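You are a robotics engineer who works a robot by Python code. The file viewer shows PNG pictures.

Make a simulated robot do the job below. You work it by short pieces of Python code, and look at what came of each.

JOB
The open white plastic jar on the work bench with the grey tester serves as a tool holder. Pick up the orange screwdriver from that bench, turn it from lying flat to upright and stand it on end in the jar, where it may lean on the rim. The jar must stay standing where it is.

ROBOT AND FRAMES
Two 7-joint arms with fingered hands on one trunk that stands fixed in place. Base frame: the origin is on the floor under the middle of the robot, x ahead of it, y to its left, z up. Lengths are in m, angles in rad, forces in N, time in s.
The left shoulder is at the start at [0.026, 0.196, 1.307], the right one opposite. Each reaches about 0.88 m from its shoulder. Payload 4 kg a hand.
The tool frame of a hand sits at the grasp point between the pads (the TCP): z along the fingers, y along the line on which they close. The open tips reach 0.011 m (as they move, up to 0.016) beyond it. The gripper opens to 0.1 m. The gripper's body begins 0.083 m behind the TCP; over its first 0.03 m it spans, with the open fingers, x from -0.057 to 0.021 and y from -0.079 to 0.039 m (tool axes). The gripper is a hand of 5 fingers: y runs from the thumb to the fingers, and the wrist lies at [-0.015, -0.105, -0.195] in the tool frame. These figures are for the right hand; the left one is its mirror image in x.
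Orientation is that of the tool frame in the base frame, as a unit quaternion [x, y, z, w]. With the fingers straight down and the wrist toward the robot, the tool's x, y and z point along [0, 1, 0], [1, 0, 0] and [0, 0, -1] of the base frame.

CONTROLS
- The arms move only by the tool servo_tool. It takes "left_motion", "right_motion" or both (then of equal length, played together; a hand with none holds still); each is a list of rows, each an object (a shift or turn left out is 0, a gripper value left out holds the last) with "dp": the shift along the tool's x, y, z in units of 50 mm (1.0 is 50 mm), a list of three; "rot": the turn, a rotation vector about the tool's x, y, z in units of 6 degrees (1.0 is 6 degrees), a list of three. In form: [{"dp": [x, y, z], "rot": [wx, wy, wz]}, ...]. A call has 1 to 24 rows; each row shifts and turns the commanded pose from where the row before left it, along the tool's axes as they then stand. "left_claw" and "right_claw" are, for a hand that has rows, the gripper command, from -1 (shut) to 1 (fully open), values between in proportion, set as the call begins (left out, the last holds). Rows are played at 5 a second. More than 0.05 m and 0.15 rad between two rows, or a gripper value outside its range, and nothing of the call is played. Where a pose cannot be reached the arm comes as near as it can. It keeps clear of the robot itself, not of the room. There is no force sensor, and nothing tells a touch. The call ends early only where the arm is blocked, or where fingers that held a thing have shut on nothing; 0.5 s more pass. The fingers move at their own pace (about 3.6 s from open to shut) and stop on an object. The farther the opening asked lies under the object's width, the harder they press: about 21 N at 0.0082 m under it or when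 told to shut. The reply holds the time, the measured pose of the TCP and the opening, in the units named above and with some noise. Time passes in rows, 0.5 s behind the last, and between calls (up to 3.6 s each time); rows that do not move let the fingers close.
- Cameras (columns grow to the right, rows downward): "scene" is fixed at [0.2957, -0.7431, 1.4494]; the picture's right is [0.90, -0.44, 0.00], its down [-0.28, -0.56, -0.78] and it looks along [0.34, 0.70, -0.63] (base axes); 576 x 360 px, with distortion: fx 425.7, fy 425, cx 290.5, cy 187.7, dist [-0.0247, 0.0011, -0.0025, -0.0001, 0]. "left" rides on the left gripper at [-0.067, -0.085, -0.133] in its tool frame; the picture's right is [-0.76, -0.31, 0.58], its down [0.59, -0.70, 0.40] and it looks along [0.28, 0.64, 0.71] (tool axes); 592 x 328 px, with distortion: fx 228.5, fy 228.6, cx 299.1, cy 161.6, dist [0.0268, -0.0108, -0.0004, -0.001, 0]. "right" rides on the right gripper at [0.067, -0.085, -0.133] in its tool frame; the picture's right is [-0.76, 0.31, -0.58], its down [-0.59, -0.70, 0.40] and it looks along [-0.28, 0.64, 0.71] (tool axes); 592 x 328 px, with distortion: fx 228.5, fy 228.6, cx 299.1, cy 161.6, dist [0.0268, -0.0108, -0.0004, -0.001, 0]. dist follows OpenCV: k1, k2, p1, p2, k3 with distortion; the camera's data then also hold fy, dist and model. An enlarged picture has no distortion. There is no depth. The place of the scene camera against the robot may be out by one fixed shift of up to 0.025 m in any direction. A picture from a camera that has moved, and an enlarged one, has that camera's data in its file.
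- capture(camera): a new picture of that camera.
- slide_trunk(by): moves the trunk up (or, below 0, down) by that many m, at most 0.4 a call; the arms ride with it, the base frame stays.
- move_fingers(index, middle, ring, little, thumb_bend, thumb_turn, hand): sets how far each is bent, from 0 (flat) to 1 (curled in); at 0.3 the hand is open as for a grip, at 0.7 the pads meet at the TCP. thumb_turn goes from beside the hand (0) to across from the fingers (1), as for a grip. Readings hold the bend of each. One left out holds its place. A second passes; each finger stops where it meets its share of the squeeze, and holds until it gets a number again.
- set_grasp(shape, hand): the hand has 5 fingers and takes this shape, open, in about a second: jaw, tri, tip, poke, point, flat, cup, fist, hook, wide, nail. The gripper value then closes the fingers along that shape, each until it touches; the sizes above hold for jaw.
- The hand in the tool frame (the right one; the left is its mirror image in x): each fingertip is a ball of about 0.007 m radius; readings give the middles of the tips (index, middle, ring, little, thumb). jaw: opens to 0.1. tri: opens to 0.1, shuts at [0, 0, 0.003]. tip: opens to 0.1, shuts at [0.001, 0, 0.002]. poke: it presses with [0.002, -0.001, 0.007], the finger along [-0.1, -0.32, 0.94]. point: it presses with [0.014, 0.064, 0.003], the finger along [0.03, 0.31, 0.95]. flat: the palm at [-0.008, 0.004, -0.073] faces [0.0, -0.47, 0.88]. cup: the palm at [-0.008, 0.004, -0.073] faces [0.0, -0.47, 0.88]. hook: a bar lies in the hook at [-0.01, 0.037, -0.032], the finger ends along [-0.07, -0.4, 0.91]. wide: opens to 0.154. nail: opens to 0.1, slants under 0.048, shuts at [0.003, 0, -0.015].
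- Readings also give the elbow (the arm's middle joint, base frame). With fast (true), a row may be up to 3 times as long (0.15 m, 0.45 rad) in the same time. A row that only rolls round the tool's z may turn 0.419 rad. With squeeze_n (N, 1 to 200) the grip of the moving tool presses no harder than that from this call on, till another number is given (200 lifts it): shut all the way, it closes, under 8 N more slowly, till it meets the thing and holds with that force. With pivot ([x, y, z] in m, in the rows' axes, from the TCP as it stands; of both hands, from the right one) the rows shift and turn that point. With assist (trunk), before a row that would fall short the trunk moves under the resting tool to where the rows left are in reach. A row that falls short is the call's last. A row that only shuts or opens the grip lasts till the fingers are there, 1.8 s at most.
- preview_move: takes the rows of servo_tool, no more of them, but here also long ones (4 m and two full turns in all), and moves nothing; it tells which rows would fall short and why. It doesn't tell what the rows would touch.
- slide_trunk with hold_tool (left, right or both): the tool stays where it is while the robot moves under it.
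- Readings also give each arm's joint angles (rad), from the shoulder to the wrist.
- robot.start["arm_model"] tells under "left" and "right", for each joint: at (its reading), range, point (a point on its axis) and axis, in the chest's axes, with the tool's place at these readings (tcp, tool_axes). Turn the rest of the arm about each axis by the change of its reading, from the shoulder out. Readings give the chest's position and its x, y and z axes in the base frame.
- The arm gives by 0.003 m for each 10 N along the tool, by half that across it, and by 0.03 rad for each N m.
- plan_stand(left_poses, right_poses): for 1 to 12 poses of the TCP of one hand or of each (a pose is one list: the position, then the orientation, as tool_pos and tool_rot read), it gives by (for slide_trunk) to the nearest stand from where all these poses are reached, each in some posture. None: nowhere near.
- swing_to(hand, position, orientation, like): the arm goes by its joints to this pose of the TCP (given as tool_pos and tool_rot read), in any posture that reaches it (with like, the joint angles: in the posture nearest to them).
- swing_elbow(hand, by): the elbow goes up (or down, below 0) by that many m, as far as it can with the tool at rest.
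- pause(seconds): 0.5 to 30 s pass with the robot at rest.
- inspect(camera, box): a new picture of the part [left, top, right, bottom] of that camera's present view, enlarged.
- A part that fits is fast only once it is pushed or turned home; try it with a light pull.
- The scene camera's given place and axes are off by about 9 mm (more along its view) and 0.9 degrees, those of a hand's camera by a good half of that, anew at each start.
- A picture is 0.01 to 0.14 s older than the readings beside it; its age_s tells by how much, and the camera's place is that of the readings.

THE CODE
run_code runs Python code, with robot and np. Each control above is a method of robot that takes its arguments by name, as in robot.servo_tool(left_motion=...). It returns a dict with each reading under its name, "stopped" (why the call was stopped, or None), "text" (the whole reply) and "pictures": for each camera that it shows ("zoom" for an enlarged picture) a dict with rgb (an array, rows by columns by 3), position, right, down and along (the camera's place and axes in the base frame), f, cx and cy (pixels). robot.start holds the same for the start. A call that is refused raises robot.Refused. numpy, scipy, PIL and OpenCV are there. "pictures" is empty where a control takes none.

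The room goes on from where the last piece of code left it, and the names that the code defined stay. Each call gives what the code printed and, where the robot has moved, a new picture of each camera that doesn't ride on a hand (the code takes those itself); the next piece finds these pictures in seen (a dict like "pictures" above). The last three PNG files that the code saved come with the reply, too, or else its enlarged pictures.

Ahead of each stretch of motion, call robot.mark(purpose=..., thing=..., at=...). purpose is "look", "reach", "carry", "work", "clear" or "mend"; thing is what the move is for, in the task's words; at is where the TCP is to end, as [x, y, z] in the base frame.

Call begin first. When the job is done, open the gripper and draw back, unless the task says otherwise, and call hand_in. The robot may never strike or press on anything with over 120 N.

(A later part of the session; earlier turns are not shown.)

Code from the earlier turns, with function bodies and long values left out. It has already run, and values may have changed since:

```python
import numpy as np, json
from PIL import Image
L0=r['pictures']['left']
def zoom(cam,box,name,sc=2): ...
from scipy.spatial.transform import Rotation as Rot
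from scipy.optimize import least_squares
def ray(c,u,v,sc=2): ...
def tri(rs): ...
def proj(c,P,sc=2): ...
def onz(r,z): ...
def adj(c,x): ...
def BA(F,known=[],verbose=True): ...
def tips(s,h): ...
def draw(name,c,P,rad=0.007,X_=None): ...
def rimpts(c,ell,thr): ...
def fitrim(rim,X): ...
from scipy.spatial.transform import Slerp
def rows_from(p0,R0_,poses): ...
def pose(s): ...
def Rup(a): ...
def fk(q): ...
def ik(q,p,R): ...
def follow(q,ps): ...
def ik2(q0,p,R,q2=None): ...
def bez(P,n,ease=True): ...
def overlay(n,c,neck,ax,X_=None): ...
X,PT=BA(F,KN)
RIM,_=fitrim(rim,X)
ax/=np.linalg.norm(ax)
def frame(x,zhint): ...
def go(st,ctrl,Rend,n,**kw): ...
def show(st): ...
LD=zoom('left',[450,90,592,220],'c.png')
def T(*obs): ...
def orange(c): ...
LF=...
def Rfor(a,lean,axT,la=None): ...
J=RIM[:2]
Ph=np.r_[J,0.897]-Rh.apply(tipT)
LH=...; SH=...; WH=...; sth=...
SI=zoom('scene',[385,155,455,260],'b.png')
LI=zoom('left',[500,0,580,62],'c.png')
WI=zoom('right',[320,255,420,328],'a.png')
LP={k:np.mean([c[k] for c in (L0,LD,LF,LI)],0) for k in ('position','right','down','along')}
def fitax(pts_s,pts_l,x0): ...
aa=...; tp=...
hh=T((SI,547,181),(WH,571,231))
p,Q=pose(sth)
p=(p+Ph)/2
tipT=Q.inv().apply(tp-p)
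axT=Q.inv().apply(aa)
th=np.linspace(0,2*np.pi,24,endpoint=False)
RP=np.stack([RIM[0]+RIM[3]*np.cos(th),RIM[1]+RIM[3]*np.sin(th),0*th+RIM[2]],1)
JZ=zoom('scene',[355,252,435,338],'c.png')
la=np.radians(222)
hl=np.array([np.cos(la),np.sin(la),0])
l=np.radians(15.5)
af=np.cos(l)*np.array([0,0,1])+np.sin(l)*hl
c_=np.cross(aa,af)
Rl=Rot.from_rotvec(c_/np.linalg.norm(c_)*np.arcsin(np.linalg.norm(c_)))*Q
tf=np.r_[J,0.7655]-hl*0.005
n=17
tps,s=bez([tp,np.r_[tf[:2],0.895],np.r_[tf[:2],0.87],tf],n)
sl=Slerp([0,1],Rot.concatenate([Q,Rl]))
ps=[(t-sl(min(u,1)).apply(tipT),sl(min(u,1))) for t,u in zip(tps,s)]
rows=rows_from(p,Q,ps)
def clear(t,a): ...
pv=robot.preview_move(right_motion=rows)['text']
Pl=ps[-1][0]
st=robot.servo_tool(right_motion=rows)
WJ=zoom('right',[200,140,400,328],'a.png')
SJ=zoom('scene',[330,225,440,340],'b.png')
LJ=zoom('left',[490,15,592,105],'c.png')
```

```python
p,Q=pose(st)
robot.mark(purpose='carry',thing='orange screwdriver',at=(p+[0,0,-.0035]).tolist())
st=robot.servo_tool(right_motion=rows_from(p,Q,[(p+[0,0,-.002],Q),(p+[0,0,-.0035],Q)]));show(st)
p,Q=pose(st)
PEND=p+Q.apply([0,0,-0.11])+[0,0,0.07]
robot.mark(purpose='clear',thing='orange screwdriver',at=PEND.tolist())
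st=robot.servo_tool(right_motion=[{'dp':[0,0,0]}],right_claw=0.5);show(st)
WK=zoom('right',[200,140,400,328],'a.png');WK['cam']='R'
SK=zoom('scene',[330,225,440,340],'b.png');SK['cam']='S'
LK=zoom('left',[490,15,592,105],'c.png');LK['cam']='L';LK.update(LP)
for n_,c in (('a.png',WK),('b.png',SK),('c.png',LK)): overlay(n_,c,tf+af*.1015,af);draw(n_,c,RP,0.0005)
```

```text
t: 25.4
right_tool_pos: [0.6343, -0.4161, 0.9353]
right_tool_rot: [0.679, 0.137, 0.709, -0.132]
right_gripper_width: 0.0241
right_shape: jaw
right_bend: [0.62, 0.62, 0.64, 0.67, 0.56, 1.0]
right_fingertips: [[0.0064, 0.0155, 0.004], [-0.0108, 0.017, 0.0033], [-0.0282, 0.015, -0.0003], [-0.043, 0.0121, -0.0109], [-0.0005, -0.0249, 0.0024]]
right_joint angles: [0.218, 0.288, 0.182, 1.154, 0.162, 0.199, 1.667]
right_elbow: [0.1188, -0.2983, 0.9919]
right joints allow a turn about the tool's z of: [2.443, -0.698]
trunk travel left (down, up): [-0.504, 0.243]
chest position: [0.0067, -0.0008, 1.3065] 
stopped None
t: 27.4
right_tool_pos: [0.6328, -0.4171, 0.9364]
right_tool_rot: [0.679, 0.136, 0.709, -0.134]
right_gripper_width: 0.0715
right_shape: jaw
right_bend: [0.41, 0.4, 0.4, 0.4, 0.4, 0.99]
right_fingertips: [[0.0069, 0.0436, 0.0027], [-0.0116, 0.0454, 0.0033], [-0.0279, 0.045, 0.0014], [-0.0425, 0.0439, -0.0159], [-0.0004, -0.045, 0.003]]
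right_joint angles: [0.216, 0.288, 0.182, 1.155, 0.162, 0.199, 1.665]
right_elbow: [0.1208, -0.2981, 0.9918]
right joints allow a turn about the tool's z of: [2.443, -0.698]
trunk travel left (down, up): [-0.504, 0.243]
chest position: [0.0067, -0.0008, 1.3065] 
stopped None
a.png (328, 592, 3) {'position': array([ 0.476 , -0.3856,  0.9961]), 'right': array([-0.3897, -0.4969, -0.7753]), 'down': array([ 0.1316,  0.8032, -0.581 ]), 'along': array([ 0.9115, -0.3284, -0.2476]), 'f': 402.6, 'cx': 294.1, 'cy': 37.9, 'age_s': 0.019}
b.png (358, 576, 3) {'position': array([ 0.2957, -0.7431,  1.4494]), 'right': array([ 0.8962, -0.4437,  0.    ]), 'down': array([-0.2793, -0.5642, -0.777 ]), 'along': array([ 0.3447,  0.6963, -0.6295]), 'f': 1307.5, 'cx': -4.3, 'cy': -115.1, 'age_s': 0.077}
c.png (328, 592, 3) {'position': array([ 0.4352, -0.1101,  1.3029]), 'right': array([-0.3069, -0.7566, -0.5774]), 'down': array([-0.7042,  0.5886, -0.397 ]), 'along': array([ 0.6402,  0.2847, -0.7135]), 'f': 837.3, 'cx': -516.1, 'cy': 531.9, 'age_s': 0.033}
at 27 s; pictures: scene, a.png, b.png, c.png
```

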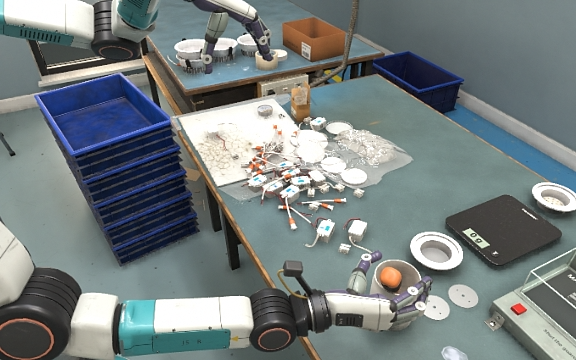

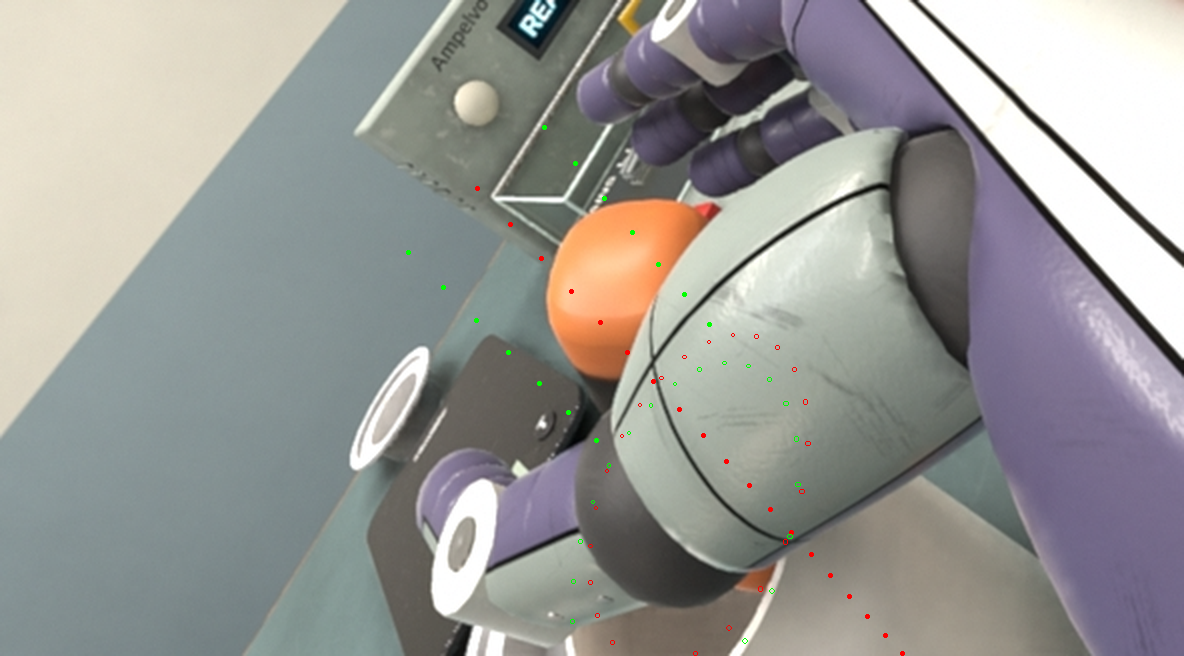

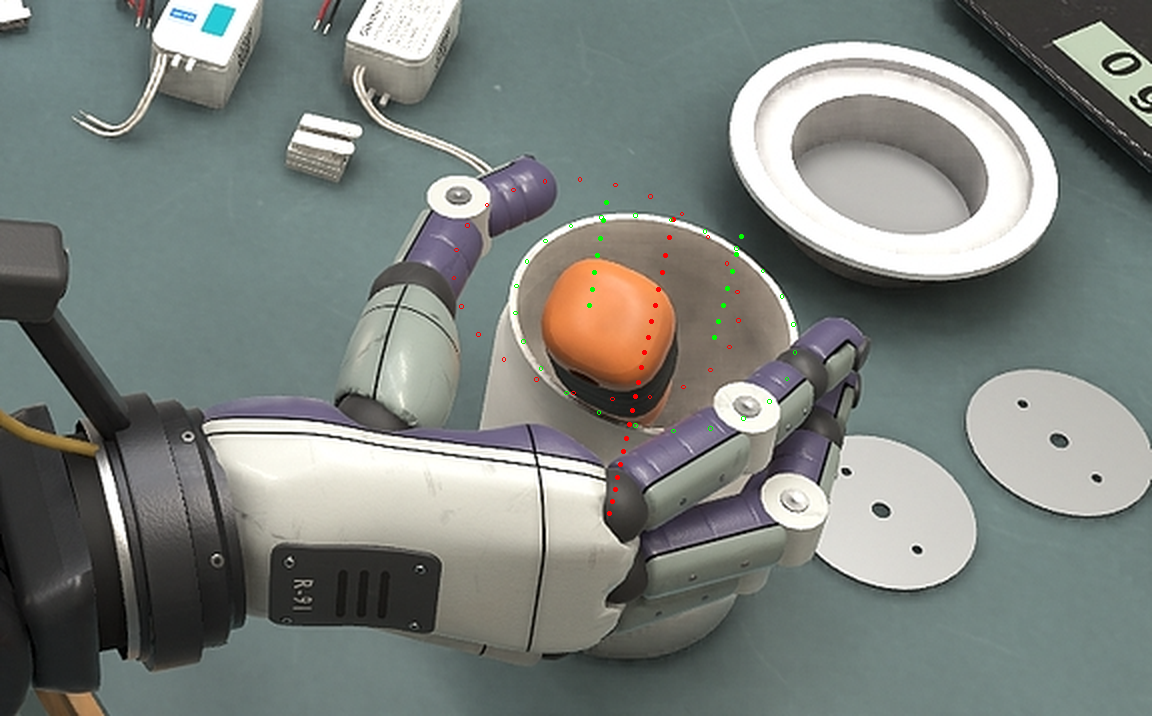

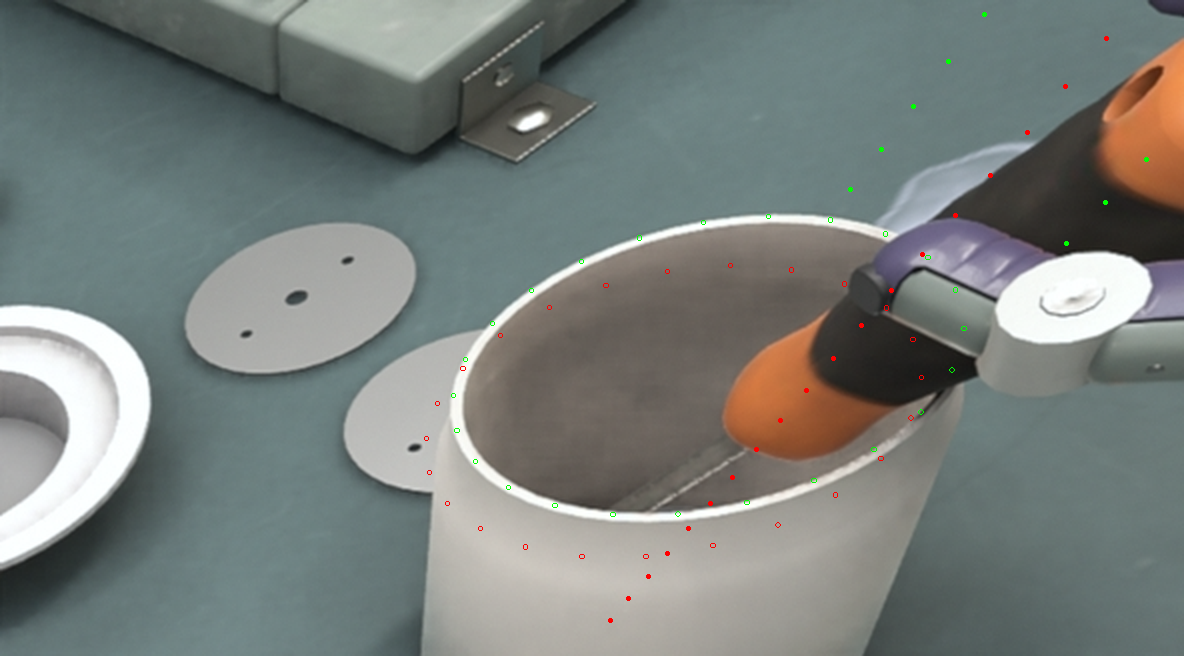

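```python
tp2,aa2=fitax([(SK,608,325,.194,1)],[(LK,632,510),(LK,738,447),(LK,870,352),(WK,636,288)],[.69,-.36,.763,-.4,-.4])
print(tp2,aa2,np.degrees(np.arccos(aa2[2])),np.linalg.norm(tp2[:2]-J))
p,Q=pose(st)
for L in (.13,.16,.194,.205): print(L,Q.inv().apply(tp2+aa2*L-p))
pts,s=bez([p,p+Q.apply([0,0,-0.07])+[0,0,.015],PEND],10)
rows=rows_from(p,Q,[(a,Q) for a in pts])
tt=np.array(st['right_fingertips']);Ls=np.arange(.1,.19,.005)
print(min(np.linalg.norm((a+Q.apply(tt))[:,None]-(tp2+Ls[:,None]*aa2)[None],axis=2).min() for a in pts)-0.024)
print(robot.preview_move(right_motion=rows)['text'])
```

```text
res mm [-0.  -0.  -0.   0.5 -0.9  0.3  0. ]
[ 0.6972 -0.3457  0.7544] [-0.4027 -0.3384  0.8505] 31.73510684158273 0.04877294448406857
0.13 [-0.072  -0.0216  0.0184]
0.16 [-0.046  -0.0165  0.0045]
0.194 [-0.0165 -0.0106 -0.0113]
0.205 [-0.0069 -0.0087 -0.0164]
0.017619675956380303
every row is in reach
right fingertips at the last pose, as now bent (base frame): [[0.55, -0.496, 1.006], [0.552, -0.497, 0.988], [0.551, -0.497, 0.972], [0.535, -0.503, 0.956], [0.518, -0.413, 0.999]]
at 27 s; pictures: scene
```

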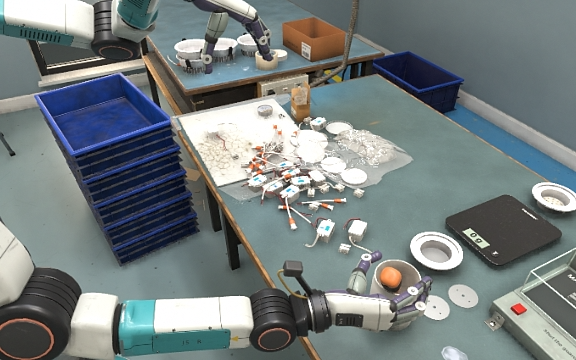

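```python
robot.mark(purpose='clear',thing='orange screwdriver',at=PEND.tolist())
st=robot.servo_tool(right_motion=rows,right_claw=1.0);show(st)
WM=zoom('right',[230,150,430,328],'a.png');WM['cam']='R'
SM=zoom('scene',[330,225,440,340],'b.png');SM['cam']='S'
LM=zoom('left',[480,5,592,130],'c.png');LM['cam']='L';LM.update(LP)
for n_,c in (('a.png',WM),('b.png',SM),('c.png',LM)): overlay(n_,c,tp2+aa2*.1015,aa2);draw(n_,c,RP,0.0005)
```

```text
t: 29.7
right_tool_pos: [0.5309, -0.4549, 0.9997]
right_tool_rot: [0.677, 0.135, 0.711, -0.133]
right_gripper_width: 0.0989
right_shape: jaw
right_bend: [0.3, 0.3, 0.3, 0.3, 0.28, 0.98]
right_fingertips: [[0.0051, 0.0551, 0.0003], [-0.0117, 0.0571, 0.0047], [-0.0274, 0.0568, 0.0008], [-0.0432, 0.0534, -0.0211], [0.0002, -0.0588, 0.0028]]
right_joint angles: [-0.122, 0.387, 0.316, 1.628, 0.267, 0.012, 1.735]
right_elbow: [0.0091, -0.3369, 0.9891]
right joints allow a turn about the tool's z of: [3.316, -2.618]
trunk travel left (down, up): [-0.504, 0.243]
chest position: [0.0065, -0.0009, 1.3065] 
stopped None
a.png (328, 592, 3) {'position': array([ 0.3747, -0.4269,  1.0599]), 'right': array([-0.3829, -0.4935, -0.7809]), 'down': array([ 0.1382,  0.8052, -0.5766]), 'along': array([ 0.9134, -0.3287, -0.2401]), 'f': 425.5, 'cx': 238.9, 'cy': 21.5, 'age_s': 0.03}
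b.png (358, 576, 3) {'position': array([ 0.2957, -0.7431,  1.4494]), 'right': array([ 0.8962, -0.4437,  0.    ]), 'down': array([-0.2793, -0.5642, -0.777 ]), 'along': array([ 0.3447,  0.6963, -0.6295]), 'f': 1307.5, 'cx': -4.3, 'cy': -115.1, 'age_s': 0.088}
c.png (328, 592, 3) {'position': array([ 0.4349, -0.1102,  1.3029]), 'right': array([-0.3068, -0.7566, -0.5775]), 'down': array([-0.7042,  0.5886, -0.397 ]), 'along': array([ 0.6402,  0.2848, -0.7134]), 'f': 603.7, 'cx': -206.8, 'cy': 410.1, 'age_s': 0.044}
at 30 s; pictures: scene, a.png, b.png, c.png
```

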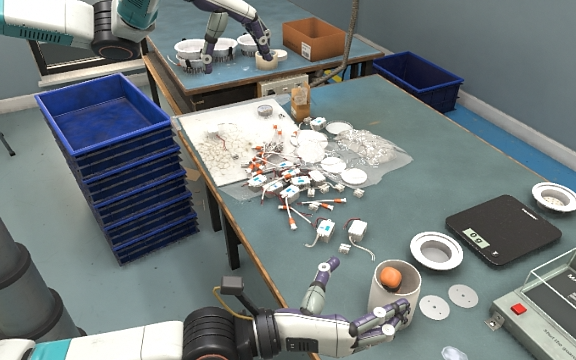

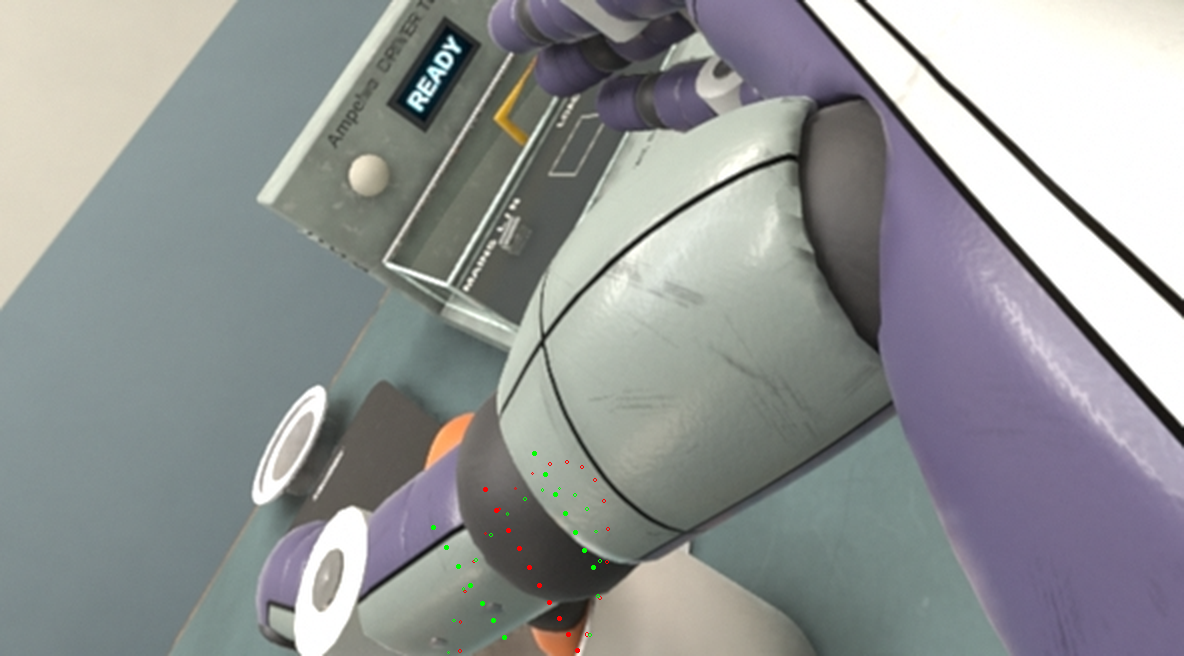

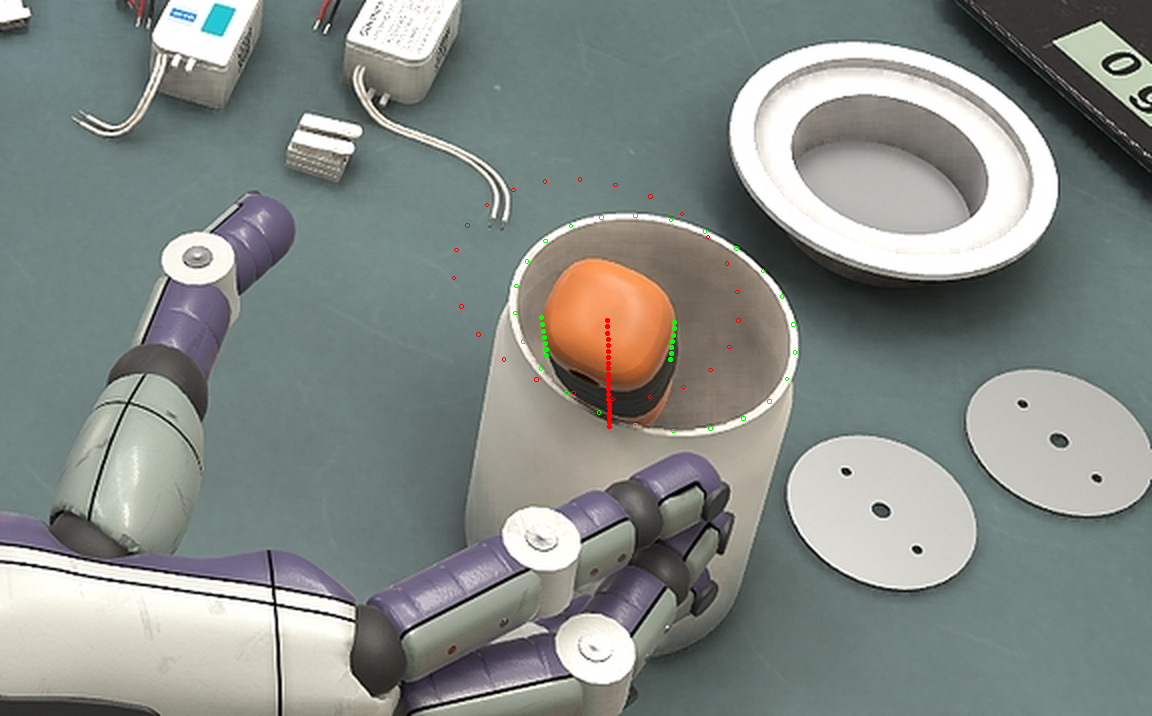

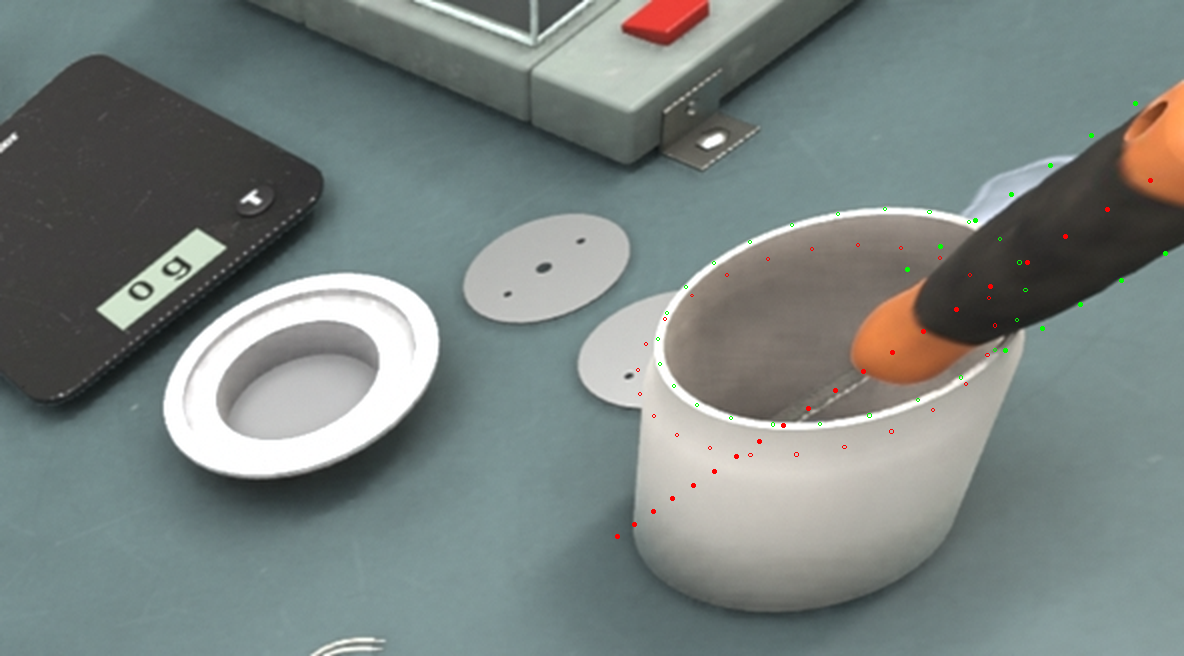

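Request:
hand_in()

```text
Handed in.
```

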